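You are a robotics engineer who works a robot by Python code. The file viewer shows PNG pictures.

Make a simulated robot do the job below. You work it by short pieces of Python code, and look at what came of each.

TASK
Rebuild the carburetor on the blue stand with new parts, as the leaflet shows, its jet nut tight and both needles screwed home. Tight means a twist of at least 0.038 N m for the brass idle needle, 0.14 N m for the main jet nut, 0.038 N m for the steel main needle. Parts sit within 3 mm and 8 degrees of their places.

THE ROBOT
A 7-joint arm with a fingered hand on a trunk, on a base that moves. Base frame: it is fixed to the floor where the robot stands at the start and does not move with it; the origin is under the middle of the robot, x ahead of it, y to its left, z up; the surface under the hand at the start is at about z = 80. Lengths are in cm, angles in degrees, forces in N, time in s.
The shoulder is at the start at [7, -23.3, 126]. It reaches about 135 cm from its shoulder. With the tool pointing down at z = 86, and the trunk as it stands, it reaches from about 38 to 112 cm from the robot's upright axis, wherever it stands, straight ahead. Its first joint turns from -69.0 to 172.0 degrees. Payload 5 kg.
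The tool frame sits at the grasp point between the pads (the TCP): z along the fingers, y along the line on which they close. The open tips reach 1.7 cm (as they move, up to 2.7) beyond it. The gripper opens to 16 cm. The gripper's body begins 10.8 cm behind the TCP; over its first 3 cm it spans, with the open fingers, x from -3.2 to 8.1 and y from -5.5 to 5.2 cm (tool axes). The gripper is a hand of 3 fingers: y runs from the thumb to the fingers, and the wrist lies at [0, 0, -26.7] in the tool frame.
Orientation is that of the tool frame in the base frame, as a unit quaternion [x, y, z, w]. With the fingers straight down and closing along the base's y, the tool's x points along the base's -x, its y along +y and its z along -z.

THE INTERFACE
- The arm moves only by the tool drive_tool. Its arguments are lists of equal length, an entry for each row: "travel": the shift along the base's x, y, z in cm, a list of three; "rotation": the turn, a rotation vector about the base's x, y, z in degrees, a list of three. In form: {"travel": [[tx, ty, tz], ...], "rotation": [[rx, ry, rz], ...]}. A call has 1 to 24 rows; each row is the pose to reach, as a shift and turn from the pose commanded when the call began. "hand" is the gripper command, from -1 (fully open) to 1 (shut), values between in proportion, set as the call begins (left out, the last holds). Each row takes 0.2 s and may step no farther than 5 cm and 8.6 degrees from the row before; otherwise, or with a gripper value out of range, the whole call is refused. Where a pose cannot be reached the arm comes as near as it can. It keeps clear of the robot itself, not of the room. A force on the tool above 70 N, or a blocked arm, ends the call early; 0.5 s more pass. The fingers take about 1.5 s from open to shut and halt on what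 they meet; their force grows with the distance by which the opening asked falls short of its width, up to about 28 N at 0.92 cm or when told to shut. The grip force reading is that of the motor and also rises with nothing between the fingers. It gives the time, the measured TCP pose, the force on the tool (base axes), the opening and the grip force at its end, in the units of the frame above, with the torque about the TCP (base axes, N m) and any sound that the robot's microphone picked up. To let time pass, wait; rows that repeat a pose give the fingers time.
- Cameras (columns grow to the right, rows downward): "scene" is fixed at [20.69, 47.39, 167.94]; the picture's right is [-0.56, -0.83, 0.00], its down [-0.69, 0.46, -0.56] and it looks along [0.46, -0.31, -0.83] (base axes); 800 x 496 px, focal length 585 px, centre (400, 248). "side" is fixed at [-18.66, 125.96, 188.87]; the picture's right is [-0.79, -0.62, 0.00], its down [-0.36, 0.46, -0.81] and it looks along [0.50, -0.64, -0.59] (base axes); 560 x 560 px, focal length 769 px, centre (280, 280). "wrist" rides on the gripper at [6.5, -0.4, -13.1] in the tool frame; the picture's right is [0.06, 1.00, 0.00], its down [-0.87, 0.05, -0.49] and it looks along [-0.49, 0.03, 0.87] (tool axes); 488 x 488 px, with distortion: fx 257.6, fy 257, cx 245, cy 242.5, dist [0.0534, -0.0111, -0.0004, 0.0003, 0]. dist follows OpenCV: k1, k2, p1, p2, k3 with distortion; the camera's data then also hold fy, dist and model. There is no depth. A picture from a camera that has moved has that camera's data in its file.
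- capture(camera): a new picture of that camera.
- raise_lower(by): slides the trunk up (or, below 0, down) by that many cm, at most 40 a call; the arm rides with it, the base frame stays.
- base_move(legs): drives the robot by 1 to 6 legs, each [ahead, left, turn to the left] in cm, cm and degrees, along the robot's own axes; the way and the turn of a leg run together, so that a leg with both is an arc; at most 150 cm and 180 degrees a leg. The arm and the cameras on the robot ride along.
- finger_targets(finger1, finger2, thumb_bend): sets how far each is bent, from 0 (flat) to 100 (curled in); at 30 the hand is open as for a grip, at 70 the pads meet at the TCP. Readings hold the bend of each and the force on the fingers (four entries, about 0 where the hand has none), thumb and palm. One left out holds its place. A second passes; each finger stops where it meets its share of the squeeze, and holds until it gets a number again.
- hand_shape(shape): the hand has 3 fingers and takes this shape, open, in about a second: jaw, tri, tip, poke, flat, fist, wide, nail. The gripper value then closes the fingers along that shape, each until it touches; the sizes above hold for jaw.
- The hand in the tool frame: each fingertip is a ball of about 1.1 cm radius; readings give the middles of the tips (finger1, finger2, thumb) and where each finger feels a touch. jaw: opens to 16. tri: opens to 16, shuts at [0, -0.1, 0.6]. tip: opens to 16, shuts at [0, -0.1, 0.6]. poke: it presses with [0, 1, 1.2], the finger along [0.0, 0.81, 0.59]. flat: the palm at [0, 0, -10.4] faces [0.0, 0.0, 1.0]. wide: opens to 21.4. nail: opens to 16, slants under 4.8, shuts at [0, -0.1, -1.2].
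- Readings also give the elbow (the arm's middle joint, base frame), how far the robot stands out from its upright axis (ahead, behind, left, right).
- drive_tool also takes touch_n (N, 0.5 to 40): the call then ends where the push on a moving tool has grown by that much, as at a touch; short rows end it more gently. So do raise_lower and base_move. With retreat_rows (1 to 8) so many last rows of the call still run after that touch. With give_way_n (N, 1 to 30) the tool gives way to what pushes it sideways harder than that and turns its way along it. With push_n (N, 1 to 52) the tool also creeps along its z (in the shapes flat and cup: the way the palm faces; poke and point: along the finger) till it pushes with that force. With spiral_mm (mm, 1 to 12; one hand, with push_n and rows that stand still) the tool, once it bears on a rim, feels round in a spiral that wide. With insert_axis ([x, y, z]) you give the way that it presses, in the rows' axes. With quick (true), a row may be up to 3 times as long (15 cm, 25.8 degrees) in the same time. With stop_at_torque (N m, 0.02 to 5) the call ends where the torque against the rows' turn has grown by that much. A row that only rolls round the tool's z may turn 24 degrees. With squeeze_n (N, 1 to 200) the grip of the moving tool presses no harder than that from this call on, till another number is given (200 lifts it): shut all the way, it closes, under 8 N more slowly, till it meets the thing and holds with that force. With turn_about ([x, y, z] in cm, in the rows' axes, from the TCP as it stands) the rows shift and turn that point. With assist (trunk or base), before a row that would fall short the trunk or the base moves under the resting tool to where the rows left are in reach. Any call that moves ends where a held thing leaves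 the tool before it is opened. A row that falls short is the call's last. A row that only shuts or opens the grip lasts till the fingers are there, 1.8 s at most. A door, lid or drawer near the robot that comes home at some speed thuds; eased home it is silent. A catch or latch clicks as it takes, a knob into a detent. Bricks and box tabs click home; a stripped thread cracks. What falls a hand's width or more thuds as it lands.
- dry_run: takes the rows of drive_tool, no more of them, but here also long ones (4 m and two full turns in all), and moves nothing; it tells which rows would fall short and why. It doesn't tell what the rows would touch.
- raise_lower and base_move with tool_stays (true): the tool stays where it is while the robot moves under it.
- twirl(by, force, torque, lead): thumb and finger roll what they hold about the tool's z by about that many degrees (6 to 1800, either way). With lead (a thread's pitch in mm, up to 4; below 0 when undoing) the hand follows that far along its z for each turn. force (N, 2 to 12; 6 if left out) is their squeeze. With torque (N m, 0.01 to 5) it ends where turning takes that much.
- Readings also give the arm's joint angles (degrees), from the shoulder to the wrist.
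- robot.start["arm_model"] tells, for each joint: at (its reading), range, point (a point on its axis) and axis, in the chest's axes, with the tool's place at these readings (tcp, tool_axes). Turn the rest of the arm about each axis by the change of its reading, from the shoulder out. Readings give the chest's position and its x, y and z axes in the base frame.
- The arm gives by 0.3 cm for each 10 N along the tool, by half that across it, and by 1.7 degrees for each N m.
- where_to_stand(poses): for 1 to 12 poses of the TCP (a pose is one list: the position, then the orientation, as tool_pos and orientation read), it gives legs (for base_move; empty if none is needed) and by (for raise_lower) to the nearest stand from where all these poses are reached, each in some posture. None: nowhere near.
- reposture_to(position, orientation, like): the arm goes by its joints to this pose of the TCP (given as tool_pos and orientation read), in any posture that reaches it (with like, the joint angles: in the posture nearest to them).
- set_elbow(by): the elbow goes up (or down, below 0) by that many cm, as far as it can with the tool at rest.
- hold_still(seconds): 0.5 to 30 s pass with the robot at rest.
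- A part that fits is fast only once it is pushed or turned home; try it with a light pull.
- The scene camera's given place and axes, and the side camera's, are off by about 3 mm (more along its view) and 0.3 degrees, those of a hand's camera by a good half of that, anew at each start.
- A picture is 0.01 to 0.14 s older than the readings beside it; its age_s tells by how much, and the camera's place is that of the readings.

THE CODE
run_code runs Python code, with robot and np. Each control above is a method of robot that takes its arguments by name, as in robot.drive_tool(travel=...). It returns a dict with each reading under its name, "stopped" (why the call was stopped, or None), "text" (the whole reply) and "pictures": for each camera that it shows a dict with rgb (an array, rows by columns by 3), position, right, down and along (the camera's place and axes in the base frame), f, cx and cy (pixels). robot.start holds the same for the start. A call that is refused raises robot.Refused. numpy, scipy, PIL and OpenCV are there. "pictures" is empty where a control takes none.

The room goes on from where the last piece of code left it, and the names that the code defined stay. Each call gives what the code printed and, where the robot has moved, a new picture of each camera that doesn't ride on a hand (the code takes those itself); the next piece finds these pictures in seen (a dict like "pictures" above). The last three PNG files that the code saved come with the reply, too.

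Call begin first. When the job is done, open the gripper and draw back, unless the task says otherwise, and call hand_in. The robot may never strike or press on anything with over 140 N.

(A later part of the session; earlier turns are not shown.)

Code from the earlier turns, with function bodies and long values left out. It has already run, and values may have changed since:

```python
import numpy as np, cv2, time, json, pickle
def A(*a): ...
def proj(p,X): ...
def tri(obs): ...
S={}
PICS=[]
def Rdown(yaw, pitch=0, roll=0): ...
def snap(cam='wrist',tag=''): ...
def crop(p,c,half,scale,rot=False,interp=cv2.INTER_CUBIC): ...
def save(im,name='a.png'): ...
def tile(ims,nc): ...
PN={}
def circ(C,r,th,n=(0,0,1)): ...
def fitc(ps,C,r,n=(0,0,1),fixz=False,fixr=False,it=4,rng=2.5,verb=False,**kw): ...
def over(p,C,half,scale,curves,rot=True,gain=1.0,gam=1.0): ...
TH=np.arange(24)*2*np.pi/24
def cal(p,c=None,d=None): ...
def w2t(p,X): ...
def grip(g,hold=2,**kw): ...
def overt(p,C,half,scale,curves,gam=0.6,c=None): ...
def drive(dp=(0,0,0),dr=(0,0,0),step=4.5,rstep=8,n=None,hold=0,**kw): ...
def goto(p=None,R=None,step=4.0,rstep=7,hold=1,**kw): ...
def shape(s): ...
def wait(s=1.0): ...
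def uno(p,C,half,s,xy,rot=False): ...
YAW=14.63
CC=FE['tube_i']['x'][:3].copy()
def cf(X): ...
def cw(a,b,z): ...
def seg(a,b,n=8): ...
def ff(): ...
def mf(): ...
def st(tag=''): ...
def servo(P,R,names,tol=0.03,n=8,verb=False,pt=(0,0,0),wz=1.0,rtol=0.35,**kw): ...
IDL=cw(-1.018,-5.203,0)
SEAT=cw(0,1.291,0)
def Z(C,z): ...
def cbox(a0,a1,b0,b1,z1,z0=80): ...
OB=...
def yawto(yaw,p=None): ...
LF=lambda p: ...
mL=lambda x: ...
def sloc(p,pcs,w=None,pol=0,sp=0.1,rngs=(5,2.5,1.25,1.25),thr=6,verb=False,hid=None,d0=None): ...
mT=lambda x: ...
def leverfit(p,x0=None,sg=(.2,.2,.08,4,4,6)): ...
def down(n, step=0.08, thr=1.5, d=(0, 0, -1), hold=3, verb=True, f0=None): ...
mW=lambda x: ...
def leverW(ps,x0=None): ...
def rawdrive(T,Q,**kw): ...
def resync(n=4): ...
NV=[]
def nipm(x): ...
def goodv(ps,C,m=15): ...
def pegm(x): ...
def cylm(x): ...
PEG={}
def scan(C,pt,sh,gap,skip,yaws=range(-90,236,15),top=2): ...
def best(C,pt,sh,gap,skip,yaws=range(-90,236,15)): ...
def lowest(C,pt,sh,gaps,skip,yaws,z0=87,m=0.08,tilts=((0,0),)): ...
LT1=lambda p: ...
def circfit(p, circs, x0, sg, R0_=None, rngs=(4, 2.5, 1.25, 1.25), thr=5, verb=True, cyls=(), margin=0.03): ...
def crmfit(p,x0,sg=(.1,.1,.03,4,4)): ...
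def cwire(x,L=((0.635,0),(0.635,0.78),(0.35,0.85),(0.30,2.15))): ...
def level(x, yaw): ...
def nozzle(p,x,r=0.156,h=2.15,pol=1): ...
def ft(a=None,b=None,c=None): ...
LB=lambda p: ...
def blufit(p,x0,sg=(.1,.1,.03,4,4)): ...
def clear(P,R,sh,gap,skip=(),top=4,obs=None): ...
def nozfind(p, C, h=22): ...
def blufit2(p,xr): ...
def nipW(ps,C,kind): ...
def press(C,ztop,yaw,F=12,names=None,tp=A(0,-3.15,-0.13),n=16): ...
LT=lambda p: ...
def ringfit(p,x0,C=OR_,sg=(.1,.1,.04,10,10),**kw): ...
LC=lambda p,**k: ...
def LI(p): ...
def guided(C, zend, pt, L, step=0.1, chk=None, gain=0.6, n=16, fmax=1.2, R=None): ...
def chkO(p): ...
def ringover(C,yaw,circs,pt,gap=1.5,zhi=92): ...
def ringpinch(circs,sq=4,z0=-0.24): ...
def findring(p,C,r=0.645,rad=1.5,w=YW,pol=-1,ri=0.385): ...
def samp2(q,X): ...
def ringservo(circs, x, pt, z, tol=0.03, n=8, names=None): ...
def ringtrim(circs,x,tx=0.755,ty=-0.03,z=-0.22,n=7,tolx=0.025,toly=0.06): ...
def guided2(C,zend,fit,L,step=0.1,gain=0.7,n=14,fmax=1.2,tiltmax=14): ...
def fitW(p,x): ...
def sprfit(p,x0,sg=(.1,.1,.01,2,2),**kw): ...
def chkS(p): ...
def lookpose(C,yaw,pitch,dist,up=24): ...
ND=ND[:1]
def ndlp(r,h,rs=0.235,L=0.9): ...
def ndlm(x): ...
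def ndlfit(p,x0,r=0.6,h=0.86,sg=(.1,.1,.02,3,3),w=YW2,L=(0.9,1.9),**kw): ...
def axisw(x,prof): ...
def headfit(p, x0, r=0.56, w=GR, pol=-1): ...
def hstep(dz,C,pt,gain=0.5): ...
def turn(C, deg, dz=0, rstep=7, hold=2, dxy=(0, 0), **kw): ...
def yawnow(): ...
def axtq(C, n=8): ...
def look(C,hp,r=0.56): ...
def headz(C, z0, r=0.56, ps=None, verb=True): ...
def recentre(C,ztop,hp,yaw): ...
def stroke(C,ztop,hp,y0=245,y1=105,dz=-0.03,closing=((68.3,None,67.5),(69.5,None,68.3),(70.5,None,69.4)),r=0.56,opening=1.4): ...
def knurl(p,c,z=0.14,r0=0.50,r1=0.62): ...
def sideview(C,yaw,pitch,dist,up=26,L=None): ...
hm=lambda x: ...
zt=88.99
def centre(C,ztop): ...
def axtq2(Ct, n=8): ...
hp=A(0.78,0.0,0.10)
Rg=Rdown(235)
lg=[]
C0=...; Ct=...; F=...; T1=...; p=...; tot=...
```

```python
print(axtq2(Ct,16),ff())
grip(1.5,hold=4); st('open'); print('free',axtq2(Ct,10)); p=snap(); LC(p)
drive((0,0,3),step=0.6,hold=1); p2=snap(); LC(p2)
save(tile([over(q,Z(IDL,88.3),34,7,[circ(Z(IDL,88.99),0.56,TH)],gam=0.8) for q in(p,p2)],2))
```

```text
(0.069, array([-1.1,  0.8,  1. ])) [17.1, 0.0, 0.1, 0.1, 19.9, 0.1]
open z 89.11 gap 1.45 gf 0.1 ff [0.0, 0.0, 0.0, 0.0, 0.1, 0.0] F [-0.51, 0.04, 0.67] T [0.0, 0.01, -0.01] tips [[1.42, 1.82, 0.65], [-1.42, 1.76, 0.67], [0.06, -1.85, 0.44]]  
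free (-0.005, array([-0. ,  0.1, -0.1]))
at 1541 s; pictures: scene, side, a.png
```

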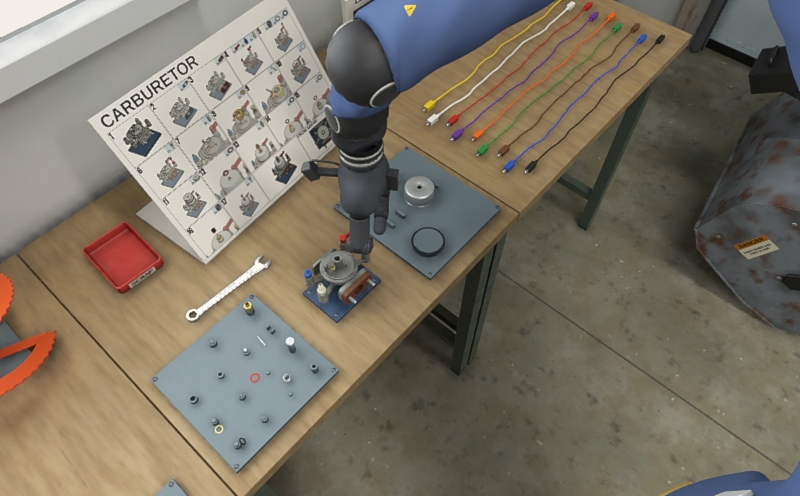

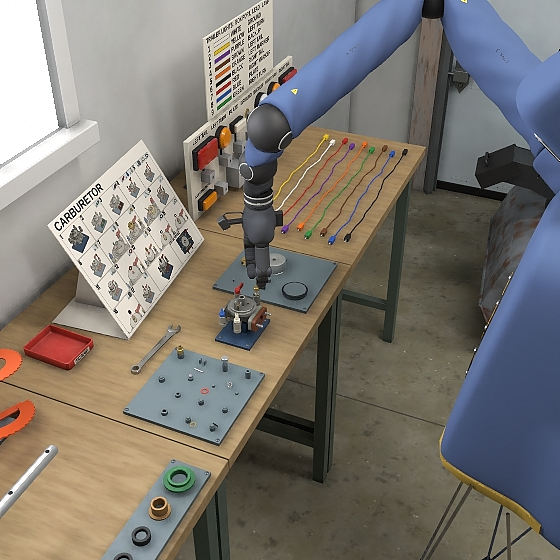

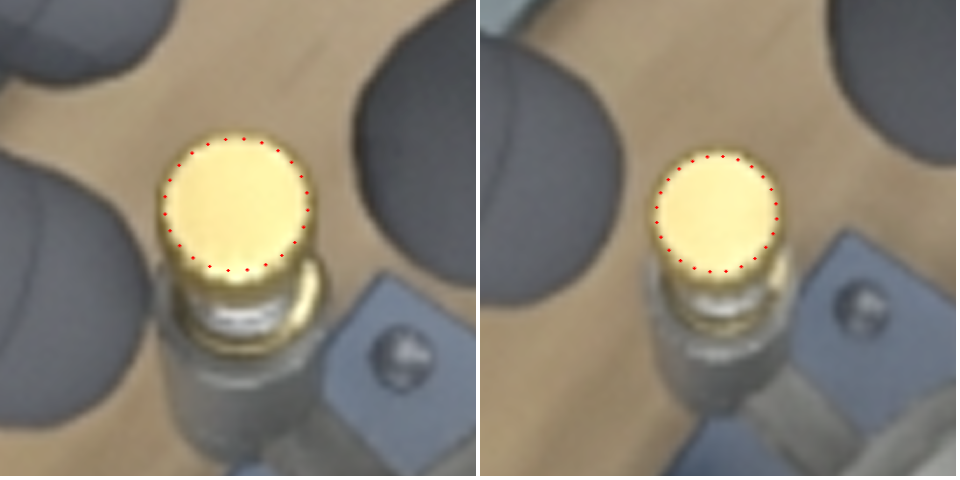

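```python
goto(Z(S['cp'],96)); grip(9,squeeze_n=5); resync(); SEATP=Z(SEAT,88.8); KV=[]
for y,pt_,d in[(YAW+180,32,15),(YAW+90,28,15),(YAW,42,14),(YAW-70,38,15)]:
    p=sideview(SEATP,y,pt_,d)
    if p is not None: KV.append(p)
save(tile([over(p,cw(0,1.6,88.7),(42,42),7,[],gam=0.8) for p in KV],2))
```

```text
TCP [-3.754  0.98  93.425] [(2.28, 'idlN', 0)]
TCP [-0.311  5.359 93.152] [(3.8, 'bluN', 2)]
TCP [ 3.606  1.606 93.305] [(3.1, 'bluN', 0)]
TCP [ 1.404 -1.657 93.792] [(3.82, 'idlN', 2)]
at 1577 s; pictures: scene, side, a.png
```

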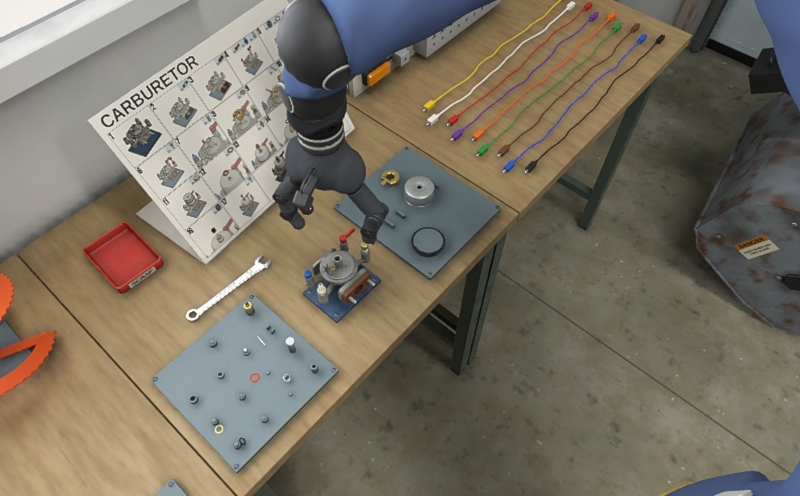

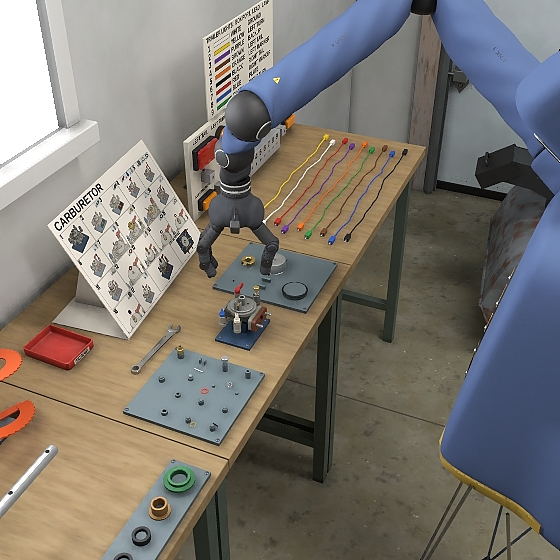

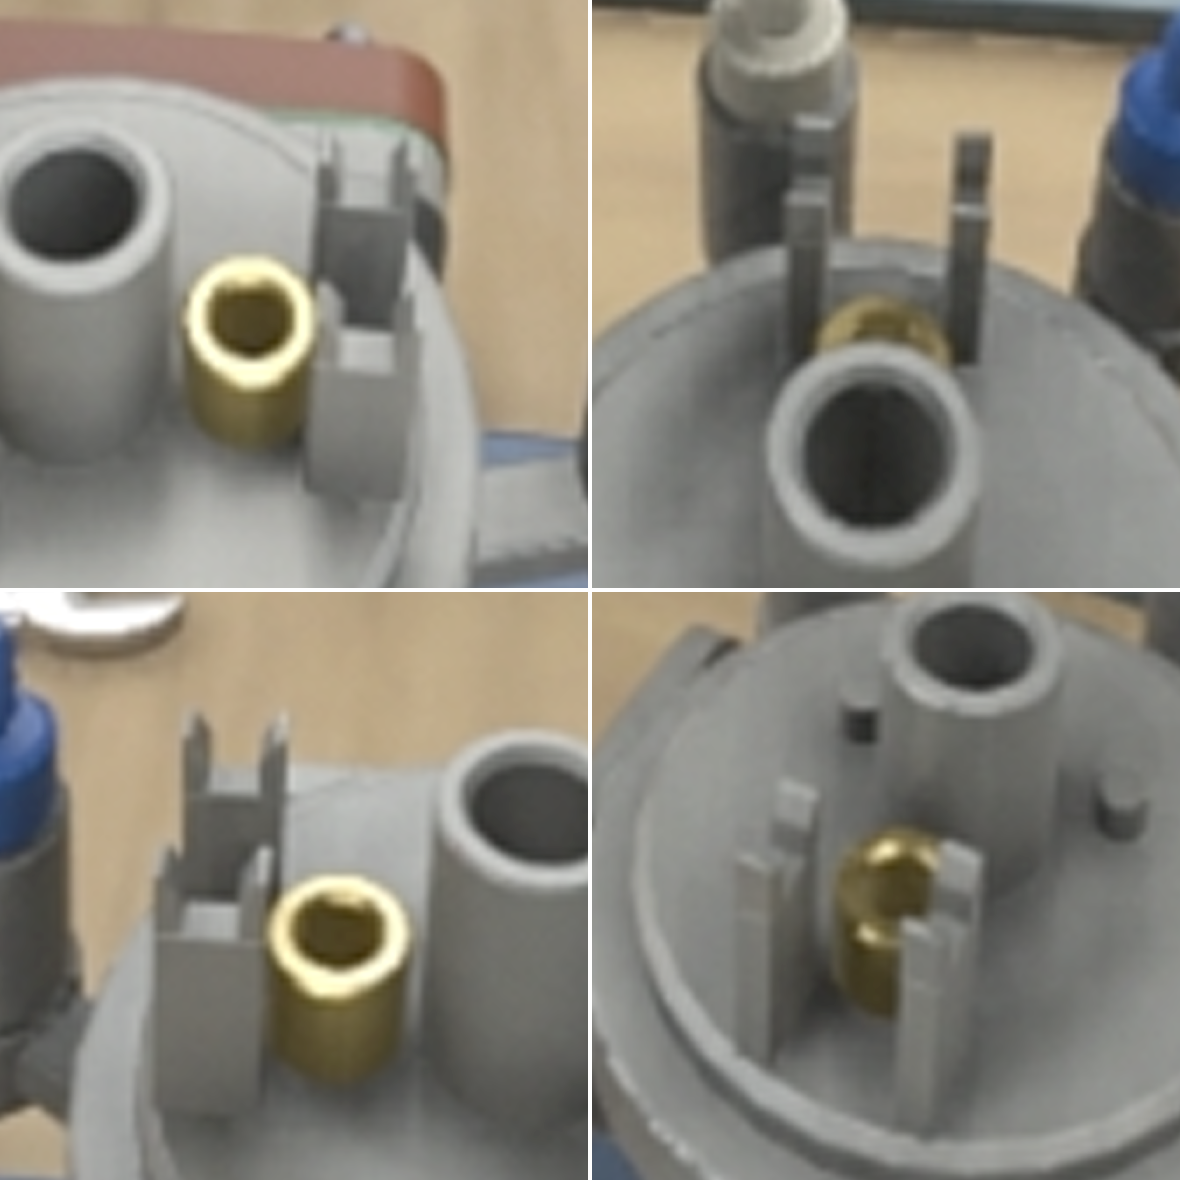

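```python
Cf=cw(0,1.6,88.7)
def U(k,x,y): return (cal(KV[k]),uno(KV[k],Cf,42,7,(x-(k%2)*592,y-(k//2)*592),rot=True))
for n,o in[('+a floor centre',[U(0,365,358),U(2,235,782)]),('-a floor centre',[U(0,364,194),U(2,211,921)]),('+a inner top',[U(0,324,291),U(2,281,716),U(1,971,208),U(3,797,792)]),('+a outer top',[U(0,412,290),U(2,194,716),U(1,975,136),U(3,754,862)]),('-a inner top',[U(0,325,142),U(2,266,850),U(1,810,185),U(3,961,852)]),('-a outer top',[U(0,404,142),U(2,167,850),U(1,816,121),U(3,920,928)])]:
    X,e=tri(o); print(n,cf(X),np.abs(e).max())
print(fitc(KV,Z(SEAT,88.37),0.315,w=(0.5,0.5,0),pol=1,verb=True)[:3]-SEAT)
def forkw(a0,a1,b0,b1,s0,s1,zf,zt):
    o=[]
    for s in(1,-1):
        for a in(a0,a1):
            P=[(b0,87.4),(b0,zt),(s0,zt-0.15),(s0,zf),(s1,zf),(s1,zt-0.15),(b1,zt),(b1,87.4)]
            for u,v in zip(P[:-1],P[1:]): o.append(seg(cw(s*a,*u),cw(s*a,*v),max(2,int(np.hypot(u[0]-v[0],u[1]-v[1])/0.12))))
    return np.concatenate(o)
save(tile([over(p,Cf,(42,42),7,[forkw(0.48,0.75,1.75,2.47,1.9,2.32,89.0,89.55)],gam=0.8) for p in KV],2))
```

```text
+a floor centre [ 0.617  2.086 88.951] 0.31
-a floor centre [-0.628  2.089 88.995] 0.23
+a inner top [ 0.594  1.785 89.53 ] 0.76
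+a outer top [ 0.583  2.392 89.528] 1.69
-a inner top [-0.606  1.79  89.556] 1.02
-a outer top [-0.615  2.39  89.532] 0.98
[68.361 28.724 88.385  0.328] n 86 med 0.19
[-0.021 -0.007 88.385]
at 1577 s; pictures: a.png
```

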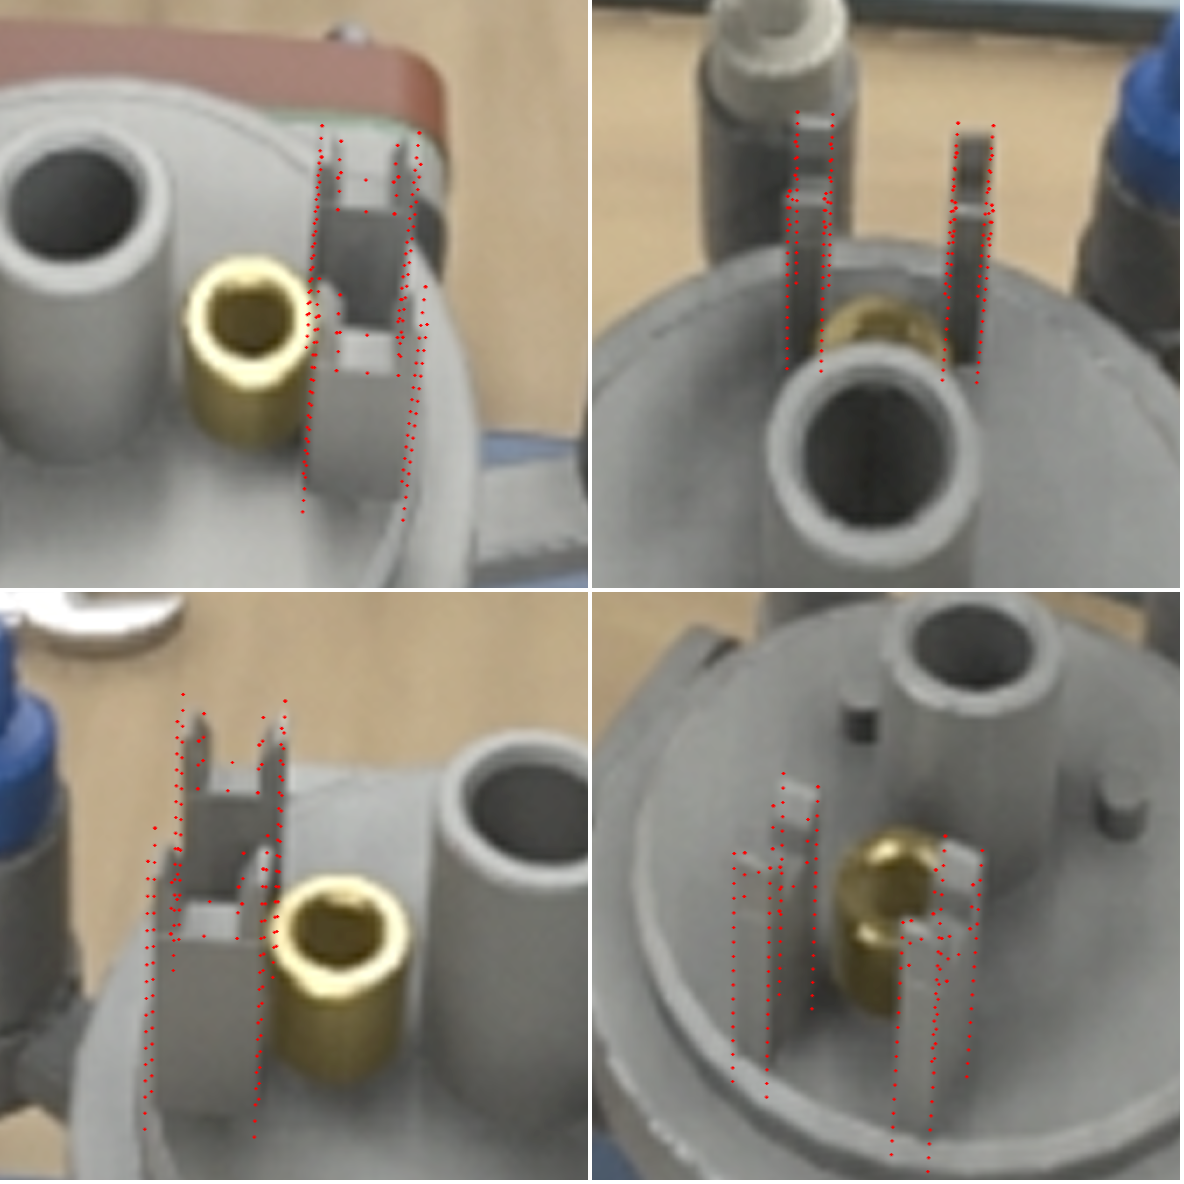

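```python
exec(open('lib12.py').read().split('def sdf')[0].replace('for dx in(-0.45,0,0.45)','for dx in(-0.56,-0.28,0,0.28,0.56)'))
OB.pop('fork'); OB['forkP']=cbox(0.48,0.75,1.75,2.43,89.55,87); OB['forkM']=cbox(-0.75,-0.48,1.75,2.43,89.55,87); OB['deck']=('cyl',Z(CC if len(CC)==3 else np.r_[CC,0],0),2.58,87.62,83); print(OB['tube'],OB['seat'])
pn_=A(0.77,-0.03,-0.2)
def lowest2(C,pt,sh,gaps,skip,Rs,z0,m=0.03,dz=0.02):
    o=[]
    for k,R in Rs:
        z=z0
        while True:
            c=min(clear(Z(C,z)-R@A(pt),R,sh,g,skip=skip,top=1)[0] for g in gaps)
            if c[0]>m: break
            z+=max(dz,min(0.3,(m-c[0])*0.8))
        o.append((round(z,2),k,c[1]+str(c[2])))
    return o
res=lowest2(SEAT,pn_,'nail',(-0.3,0.4),('seat',),[(y,Rdown(y)) for y in range(-80,256,10)],89.0); print(res)
FN=A(PEG['fn'][0],PEG['fn'][1],0)
print(best(Z(FN,82.08),pn_,'nail',0.9,('fn','fnH'),range(-70,266,15)))
ps=goodv(NV+ND,Z(FN,81.8)); ps=sorted(ps,key=lambda p:-np.linalg.norm(proj(cal(p),Z(FN,82.3))-proj(cal(p),Z(FN,81.3))))[:5]
save(tile([over(p,Z(FN,81.7),1.2*257/np.linalg.norm(cal(p)['position']-Z(FN,81.7))*1.15,130/(1.2*257/np.linalg.norm(cal(p)['position']-Z(FN,81.7))*1.15),[circ(Z(FN,82.18),0.22,TH[::2]),circ(Z(FN,81.45),0.55,TH)],gam=0.9) for p in ps],5))
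```

```text
('cyl', array([68.709, 27.482,  0.   ]), 0.7, 89.52, 87) ('cyl', array([68.383, 28.731,  0.   ]), 0.51, 88.38, 87)
[(89.67, -80, 'forkP0'), (89.67, -70, 'forkP0'), (89.67, -60, 'forkP0'), (89.67, -50, 'forkP0'), (89.67, -40, 'forkP0'), (89.67, -30, 'forkM0'), (89.67, -20, 'forkM0'), (89.67, -10, 'forkM0'), (89.67, 0, 'forkM0'), (89.67, 10, 'forkM0'), (89.67, 20, 'forkM0'), (89.67, 30, 'forkM0'), (89.65, 40, 'forkM0'), (89.66, 50, 'forkM0'), (89.6, 60, 'forkM0'), (89.63, 70, 'forkP2'), (89.63, 80, 'forkP2'), (89.64, 90, 'forkP2'), (89.62, 100, 'forkP2'), (89.64, 110, 'forkP2'), (89.66, 120, 'forkP2'), (89.66, 130, 'forkP2'), (89.67, 140, 'forkP2'), (89.62, 150, 'forkM2'), (89.62, 160, 'forkM2'), (89.65, 170, 'forkM2'), (89.66, 180, 'forkM2'), (89.66, 190, 'forkM2'), (89.67, 200, 'forkM2'), (89.64, 210, 'forkM2'), (89.64, 220, 'forkM2'), (89.63, 230, 'forkM2'), (89.58, 240, 'forkM2'), (89.64, 250, 'forkP0')]
-70:1.14tray1 -55:1.05steelN -40:0.55steelN -25:0.89p1 -10:0.93p1 5:1.08cradle 20:1.14tray1 35:1.14nut 50:0.75nut 65:1.09nut 80:1.14tray1 95:1.14tray1 110:0.99p1 125:0.90p1 140:0.85steelN 155:1.14tray1 170:0.52steelN 185:0.70steelN 200:1.14tray1 215:1.12cradle 230:1.01nut 245:1.14tray1 260:0.72nut
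at 1577 s; pictures: a.png
```

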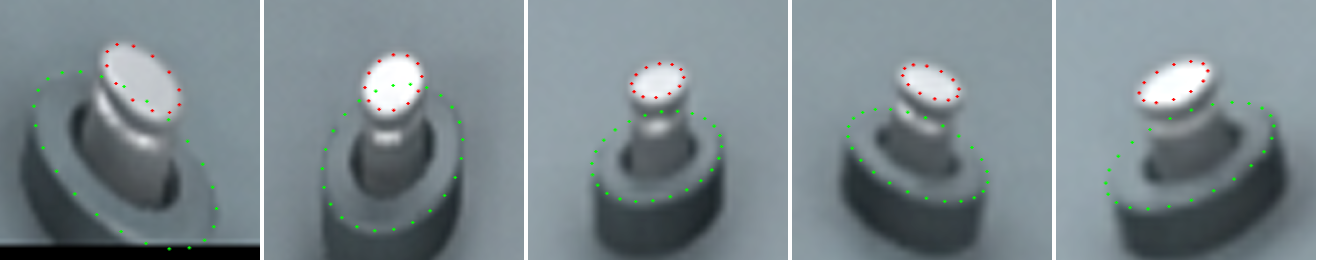

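```python
import inspect
print(type(PN), [ (k,np.shape(PN[k])) for k in range(7,18)])
ims=[cv2.resize(np.clip(PN[k],0,255).astype(np.uint8),None,fx=400/PN[k].shape[1],fy=400/PN[k].shape[1],interpolation=cv2.INTER_AREA) for k in range(6,18)]
save(tile(ims,4),'a.png')
p=snap('scene'); save(p,'b.png')
p=snap(); save(crop(p,(244,244),244,2,rot=True),'c.png')
print({k:(v[0],)+tuple(np.round(cf(v[1])[:2],2))+tuple(v[2:]) for k,v in OB.items()})
```

```text
<class 'dict'> [(7, (585, 720, 3)), (8, (585, 720, 3)), (9, (585, 720, 3)), (10, (585, 720, 3)), (11, (585, 720, 3)), (12, (585, 720, 3)), (13, (585, 720, 3)), (14, (585, 720, 3)), (15, (585, 720, 3)), (16, (585, 720, 3)), (17, (585, 720, 3))]
{'barL': ('box', np.float64(2.48), np.float64(-15.0), 14.63, (1.075, 0.3000000000000007, 0.9249999999999972)), 'barR': ('box', np.float64(2.48), np.float64(-18.0), 14.63, (1.075, 0.3000000000000007, 0.9249999999999972)), 'bar3': ('box', np.float64(2.48), np.float64(-28.0), 14.63, (1.075, 0.3000000000000007, 0.9249999999999972)), 'lpeg': ('cyl', np.float64(9.65), np.float64(-15.03), 0.22, 81.6), 'bowl': ('cyl', np.float64(2.99), np.float64(-23.96), 2.8, 83.4), 'float': ('cyl', np.float64(9.65), np.float64(-23.2), 1.75, 82.1), 'tab': ('box', np.float64(9.63), np.float64(-21.4), 14.63, (0.47499999999999964, 0.5999999999999996, 0.9750000000000014)), 'ped': ('cyl', np.float64(-5.53), np.float64(-16.5), 3.08, 82.3), 'scr': ('cyl', np.float64(12.86), np.float64(-11.83), 0.45, 81.1), 'plate': ('box', np.float64(0.0), np.float64(0.0), 14.63, (4.2, 5.4, 0.45000000000000284)), 'flange': ('box', np.float64(-3.52), np.float64(-0.0), 14.63, (0.8249999999999997, 3.2, 1.5750000000000028)), 'studL': ('box', np.float64(-4.64), np.float64(2.2), 14.63, (1.235, 0.2500000000000001, 0.2600000000000051)), 'studR':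 ('box', np.float64(-4.63), np.float64(-2.2), 14.63, (1.235, 0.2500000000000001, 0.2600000000000051)), 'rim': ('cyl', np.float64(0.0), np.float64(0.0), 3.08, 87.13, 83), 'deck': ('cyl', np.float64(0.0), np.float64(0.0), 2.58, 87.62, 83), 'tube': ('cyl', np.float64(0.0), np.float64(0.0), 0.7, 89.52, 87), 'seat': ('cyl', np.float64(-0.0), np.float64(1.29), 0.51, 88.38, 87), 'pCRM': ('cyl', np.float64(-1.19), np.float64(4.99), 0.78, 86.76, 84), 'pBLU': ('cyl', np.float64(2.61), np.float64(4.38), 0.68, 86.76, 84), 'pIDL': ('cyl', np.float64(-1.02), np.float64(-5.2), 0.79, 86.83, 84), 'nIDL': ('cyl', np.float64(-1.02), np.float64(-5.2), 0.37, 87.52, 84), 'pLEV': ('cyl', np.float64(3.18), np.float64(-4.2), 0.68, 86.75, 84), 'nLEV': ('cyl', np.float64(3.18), np.float64(-4.2), 0.25, 87.55, 84), 'bflange': ('box', np.float64(3.45), np.float64(0.0), 14.63, (0.25, 2.75, 1.5750000000000028)), 'tray1': ('box', np.float64(0.25), np.float64(21.45), 14.63, (10.75, 10.55, 0.4350000000000023)), 'tray2': ('box', np.float64(1.25), np.float64(-21.75), 14.63, (12.15, 10.450000000000001, 0.46000000000000085)), 'steelN': ('cyl', np.float64(-2.61), np.float64(13.7), 0.74, 84.35), 'bench': ('box', np.float64(23.3), np.float64(0.0), 14.63, (36.7, 60.0, 5.134999999999998)), 'leverC': ('box', np.float64(3.18), np.float64(-5.58), 14.63, (0.20999999999999996, 1.38, 0.41499999999999915)), 'hubC': ('cyl', np.float64(3.18), np.float64(-4.2), 0.6, 87.83), 'p1': ('cyl', np.float64(7.84), np.float64(21.56), 0.65, 82.05), 'p2': ('cyl', np.float64(-2.55), np.float64(29.39), 0.55, 82.1), 'p3': ('cyl', np.float64(-2.55), np.float64(24.18), 0.55, 82.05), 'p4': ('cyl', np.float64(-2.55), np.float64(18.98), 0.35, 81.55), 'p5': ('cyl', np.float64(-7.75), np.float64(29.39), 0.55, 82.1), 'p6': ('cyl', np.float64(-7.75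), np.float64(24.18), 0.55, 82.05), 'p7': ('cyl', np.float64(-7.75), np.float64(18.98), 0.35, 81.55), 'sp2': ('cyl', np.float64(-5.55), np.float64(17.65), 0.53, 81.9), 'fnH': ('cyl', np.float64(2.64), np.float64(18.98), 0.55, 81.45), 'fn': ('cyl', np.float64(2.64), np.float64(18.98), 0.24, 82.2), 'nut': ('cyl', np.float64(7.84), np.float64(13.78), 0.76, 83.9), 'cH': ('cyl', np.float64(2.66), np.float64(29.39), 0.67, 81.66), 'bH': ('cyl', np.float64(2.65), np.float64(24.18), 0.57, 81.68), 'cradle': ('box', np.float64(2.65), np.float64(13.77), 14.63, (0.85, 0.375, 0.8500000000000014)), 'crmC': ('cyl', np.float64(-1.19), np.float64(4.99), 0.64, 87.55), 'crmN': ('cyl', np.float64(-1.19), np.float64(4.99), 0.36, 88.92), 'bluC': ('cyl', np.float64(2.61), np.float64(4.38), 0.6, 87.45), 'bluN': ('cyl', np.float64(2.61), np.float64(4.38), 0.27, 88.56), 'idlS': ('cyl', np.float64(-1.02), np.float64(-5.2), 0.53, 88.1), 'idlW': ('cyl', np.float64(-1.02), np.float64(-5.2), 0.66, 87.2), 'brH': ('cyl', np.float64(-7.75), np.float64(13.78), 0.56, 82.65), 'idlN': ('cyl', np.float64(-1.02), np.float64(-5.2), 0.62, 89.05), 'forkP': ('box', np.float64(0.62), np.float64(2.09), 14.63, (0.135, 0.3400000000000001, 1.2749999999999986)), 'forkM': ('box', np.float64(-0.61), np.float64(2.09), 14.63, (0.135, 0.3400000000000001, 1.2749999999999986))}
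at 1577 s; pictures: a.png, b.png, c.png
```

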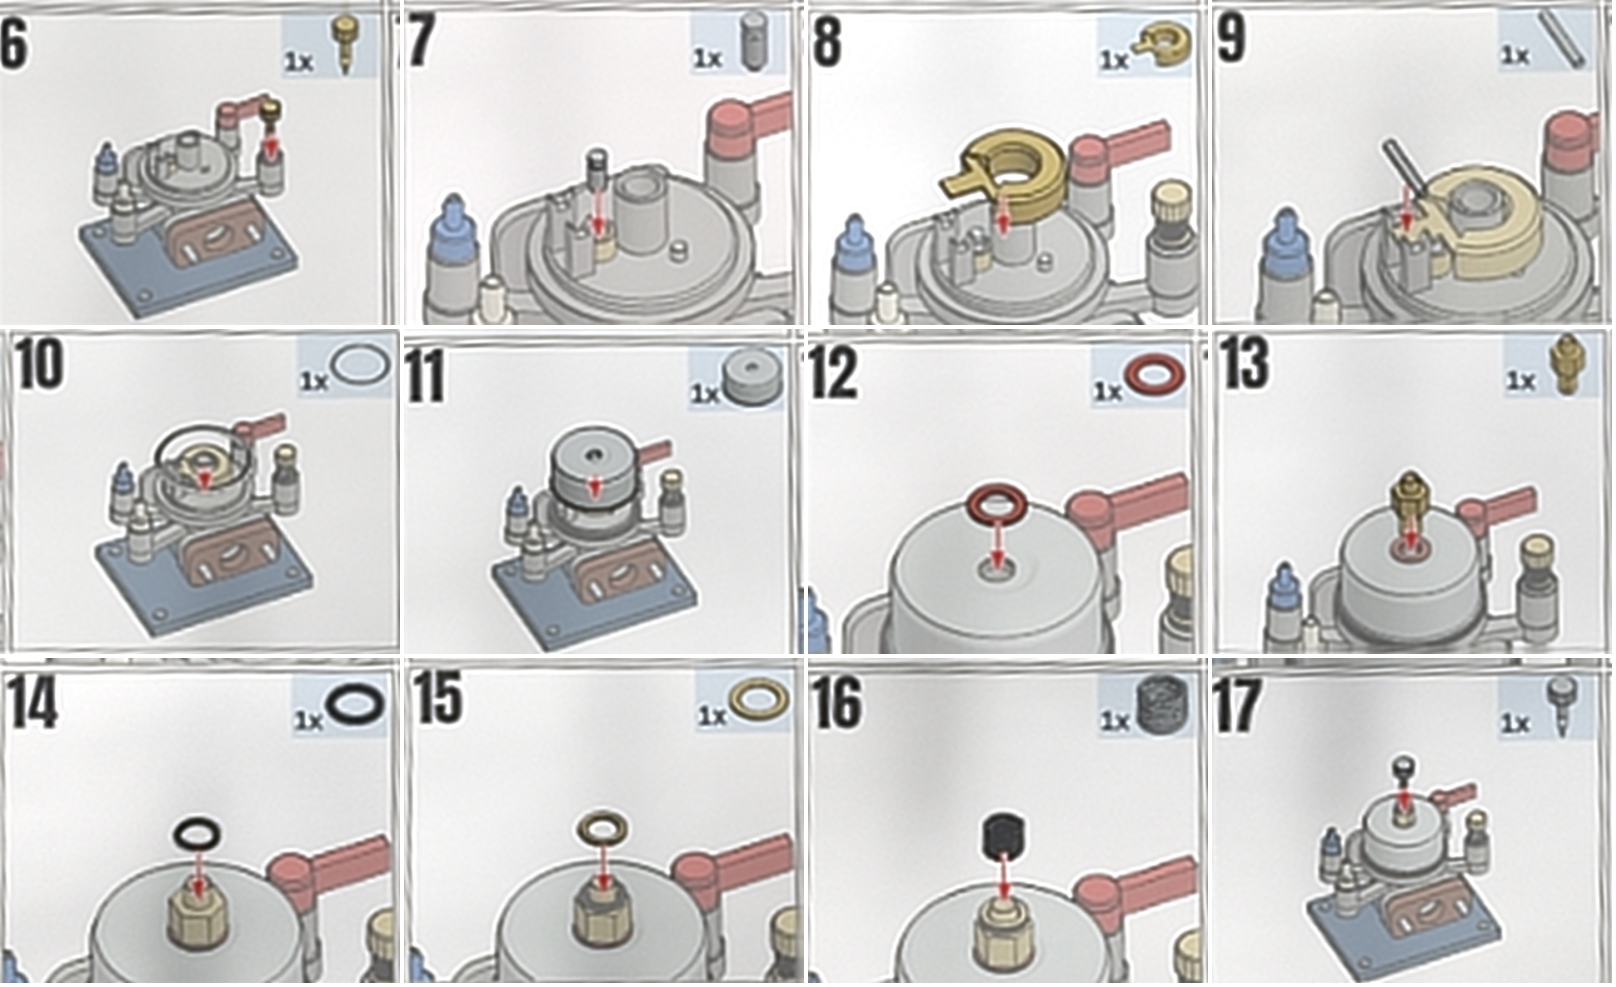

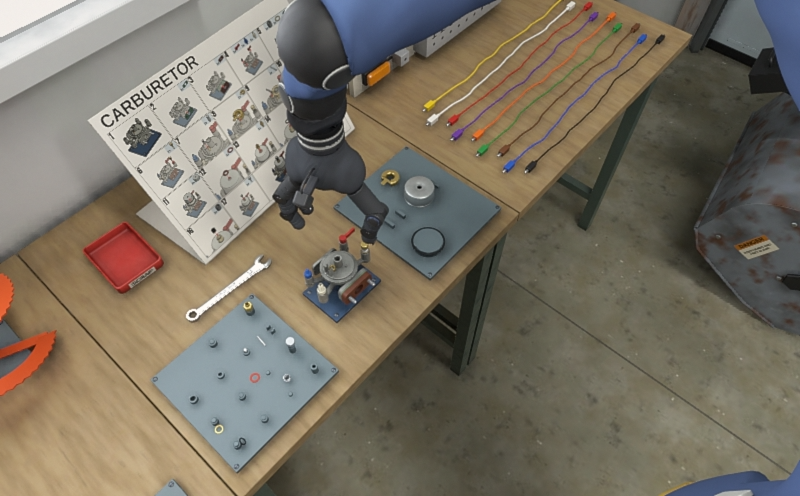

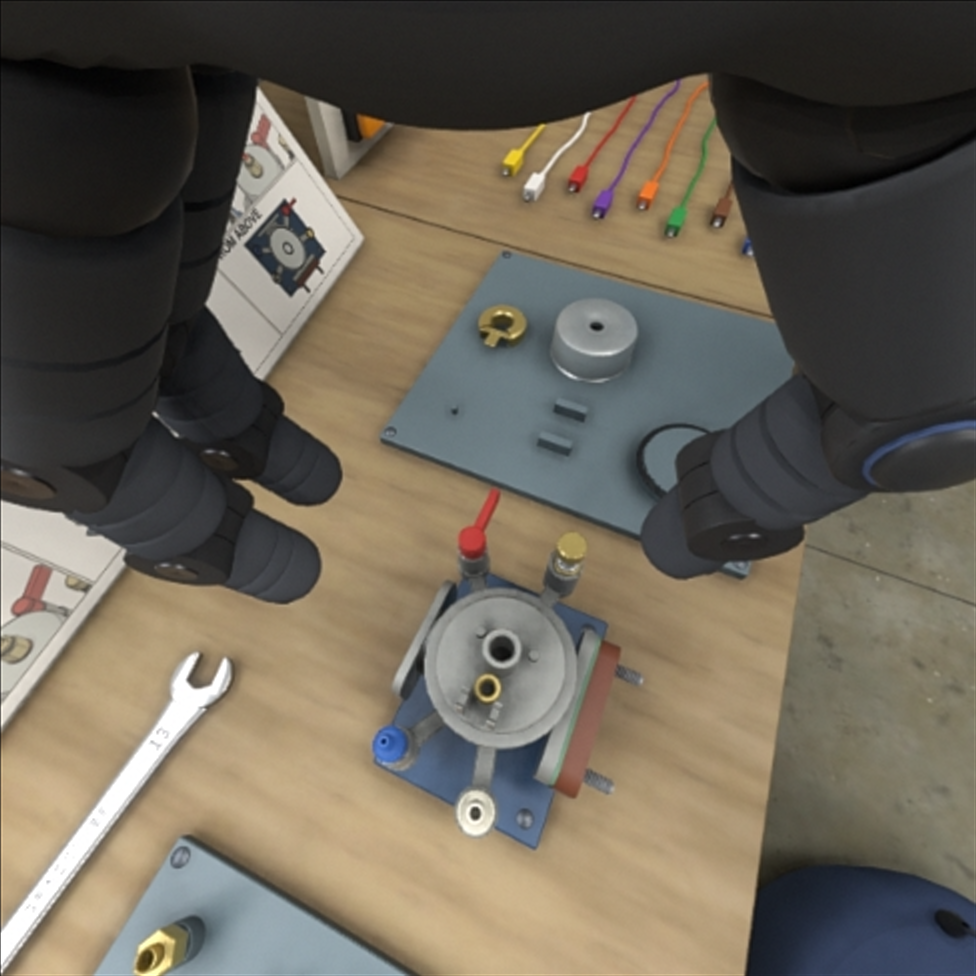

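```python
yawto(20,Z(FN,94)-Rdown(20)@pn_)
shape('nail'); grip(1.0); st(); p0=snap()
drive(hand=1,hold=6,squeeze_n=3); st(); p1=snap()
ims=[overt(p,A(0.77,0,-0.2),40,9,[A(0.77,-0.03,-0.2)]) for p in(p0,p1)]
save(tile(ims,2),'a.png'); print(S['r']['text'])
```

```text
 z 93.73 gap 1.06 gf 0.1 ff [0.0, 0.0, 0.1, 0.0, 0.0, 0.0] F [0.04, 0.11, 0.05] T [0.02, 0.0, -0.01] tips [[1.55, 1.59, -1.12], [-1.58, 1.61, -1.18], [-0.03, -1.71, -1.26]]  
 z 93.73 gap 0.01 gf 2.9 ff [0.1, 0.0, 0.1, 0.0, 0.0, 0.0] F [0.08, -0.06, 0.02] T [0.01, 0.01, 0.01] tips [[1.46, 0.68, -1.24], [-1.5, 0.71, -1.18], [-0.01, -0.77, -1.35]]  
time: 1586.4
tool_pos: [67.25, 46.88, 93.73]
orientation: [-0.174, 0.985, 0.001, 0.0]
wrist_force: [0.4, 0.0, 0.1]
mean force: [0.08, -0.06, 0.02]
torque: [0.01, 0.01, 0.01]
finger_gap: 0.01
gripper_force: 2.9
shape: nail
bend: [76.0, 76.0, 84.0]
finger forces: [0.1, 0.0, 0.1, 0.0, 0.0, 0.0]
fingertips: [[1.46, 0.68, -1.24], [-1.5, 0.71, -1.18], [-0.01, -0.77, -1.35]]
joint angles: [125.8, -7.2, -125.2, 95.8, -46.7, 31.3, 83.6]
elbow: [51.22, 11.29, 151.42]
joints allow a turn about the tool's z of: [100.0, -100.0]
trunk travel left (down, up): [-59.8, 34.2]
robot x, y, heading: [-1.97, 24.87, -0.3]
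stands out: [74.8, 28.0, 30.3, 31.1]
chest position: [-1.3, 24.75, 120.73]
chest axes: [[1.0, -0.0076, -0.0046], [0.0076, 1.0, 0.0007], [0.0046, -0.0007, 1.0]]
at 1586 s; pictures: scene, side, a.png
```

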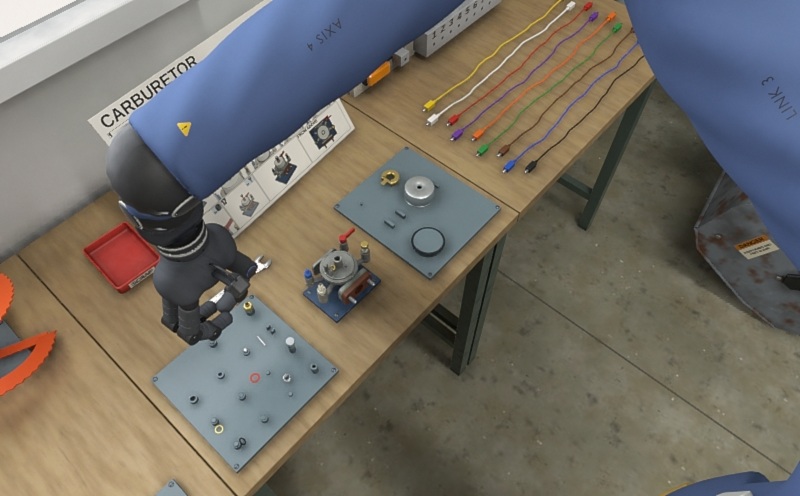

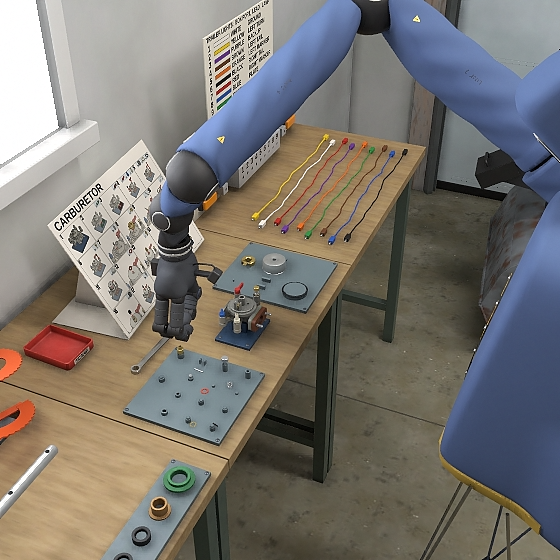

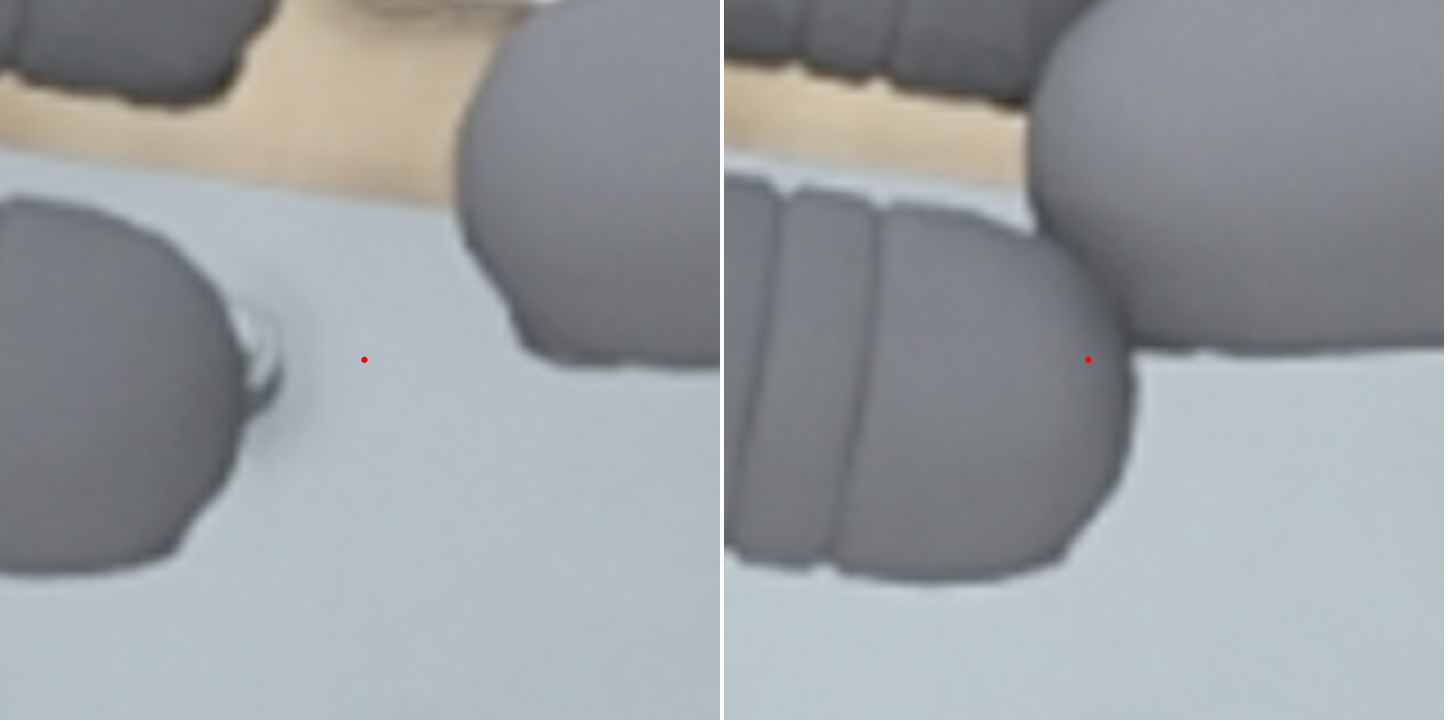

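```python
shape('tip'); grip(9)
FV=[]
for yaw,pitch in((200,32),(110,35),(20,35)):
    p=sideview(Z(FN,81.9),yaw,pitch,11.5,up=26,L=LT)
    if p is not None: FV.append(p); print(p['d'])
ims=[over(p,Z(FN,81.8),22,12,[],gam=0.8) for p in FV]
save(tile(ims,3),'a.png')
```

```text
TCP [-3.088 18.119 83.673] [(-0.36, 'steelN', 0)]
too close
TCP [ 1.783 24.61  83.973] [(0.04, 'p3', 0)]
too close
TCP [ 8.264 19.839 83.973] [(-0.89, 'nut', 2)]
too close
Traceback (most recent call last):
  File "code195", line 7, in <module>
    save(tile(ims,3),'a.png')
         ~~~~^^^^^^^
ValueError: max() iterable argument is empty
at 1590 s; pictures: scene, side
```

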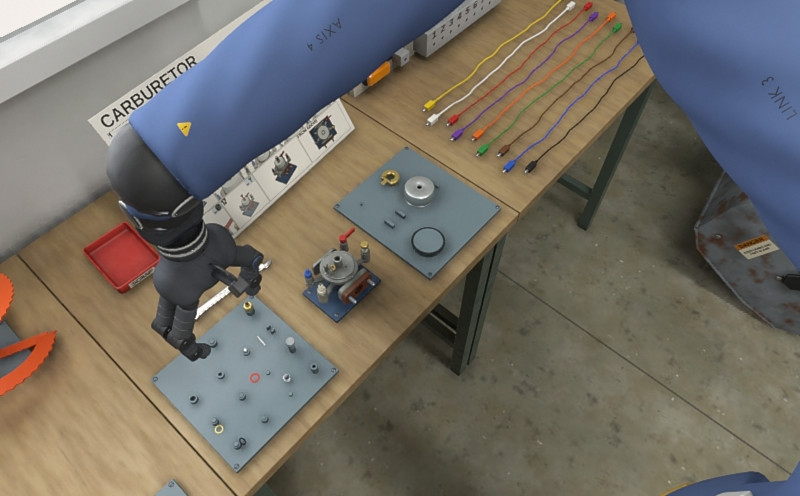

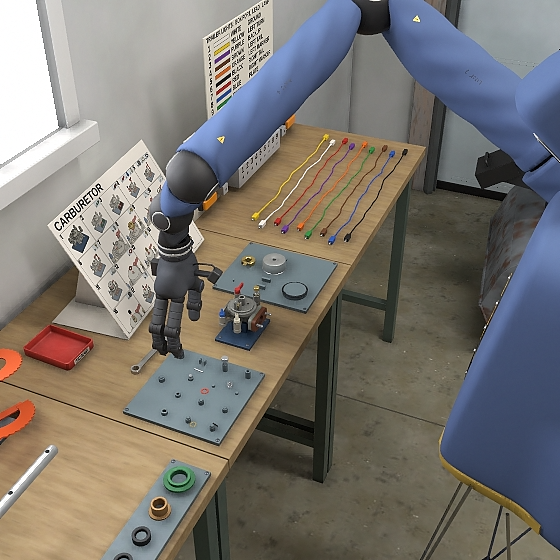

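```python
ps=goodv(list(NV)+list(ND)+list(T1),Z(FN,82))
ps=sorted(ps,key=lambda p:np.linalg.norm(p['position']-Z(FN,82)))[:8]
for p in ps: d=p['position']-Z(FN,82); print(p['id'],np.linalg.norm(d).round(1),np.degrees(np.arccos(d[2]/np.linalg.norm(d))).round(),np.degrees(np.arctan2(d[1],d[0])).round())
ims=[over(p,Z(FN,81.8),17,12,[],gam=0.8) for p in ps]
save(tile(ims,4),'a.png'); save(PN[7],'b.png'); save(PN[8],'c.png')
```

```text
Traceback (most recent call last):
  File "code196", line 1, in <module>
    ps=goodv(list(NV)+list(ND)+list(T1),Z(FN,82))
                               ~~~~^^^^
TypeError: 'float' object is not iterable
at 1590 s; pictures: none, as the robot has not moved
```

```python
ps=goodv([p for p in PICS if p['cam']=='wrist' and np.linalg.norm(p['position']-Z(FN,82))<19],Z(FN,82))
def vinfo(p,C):
    d=p['position']-C; return p['id'],np.linalg.norm(d).round(1),np.degrees(np.arccos(d[2]/np.linalg.norm(d))).round(),np.degrees(np.arctan2(d[1],d[0])).round()
I=[vinfo(p,Z(FN,82)) for p in ps]; print(len(I))
sel=[]
for p,i in sorted(zip(ps,I),key=lambda t:t[1][1]/max(0.3,np.sin(np.radians(t[1][2])))**0.7):
    if all(np.linalg.norm(p['position']-q['position'])>2.5 for q in sel): sel.append(p); print(i)
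    if len(sel)==8: break
ims=[over(p,Z(FN,81.8),17,12,[],gam=0.8) for p in sel]
save(tile(ims,4),'a.png'); save(PN[7],'b.png'); save(PN[8],'c.png')
```

```text
44
(312, np.float64(14.0), np.float64(38.0), np.float64(-151.0))
(311, np.float64(15.6), np.float64(44.0), np.float64(156.0))
(539, np.float64(17.8), np.float64(49.0), np.float64(91.0))
(373, np.float64(13.9), np.float64(5.0), np.float64(-149.0))
(382, np.float64(16.5), np.float64(5.0), np.float64(-145.0))
at 1590 s; pictures: a.png, b.png, c.png
```

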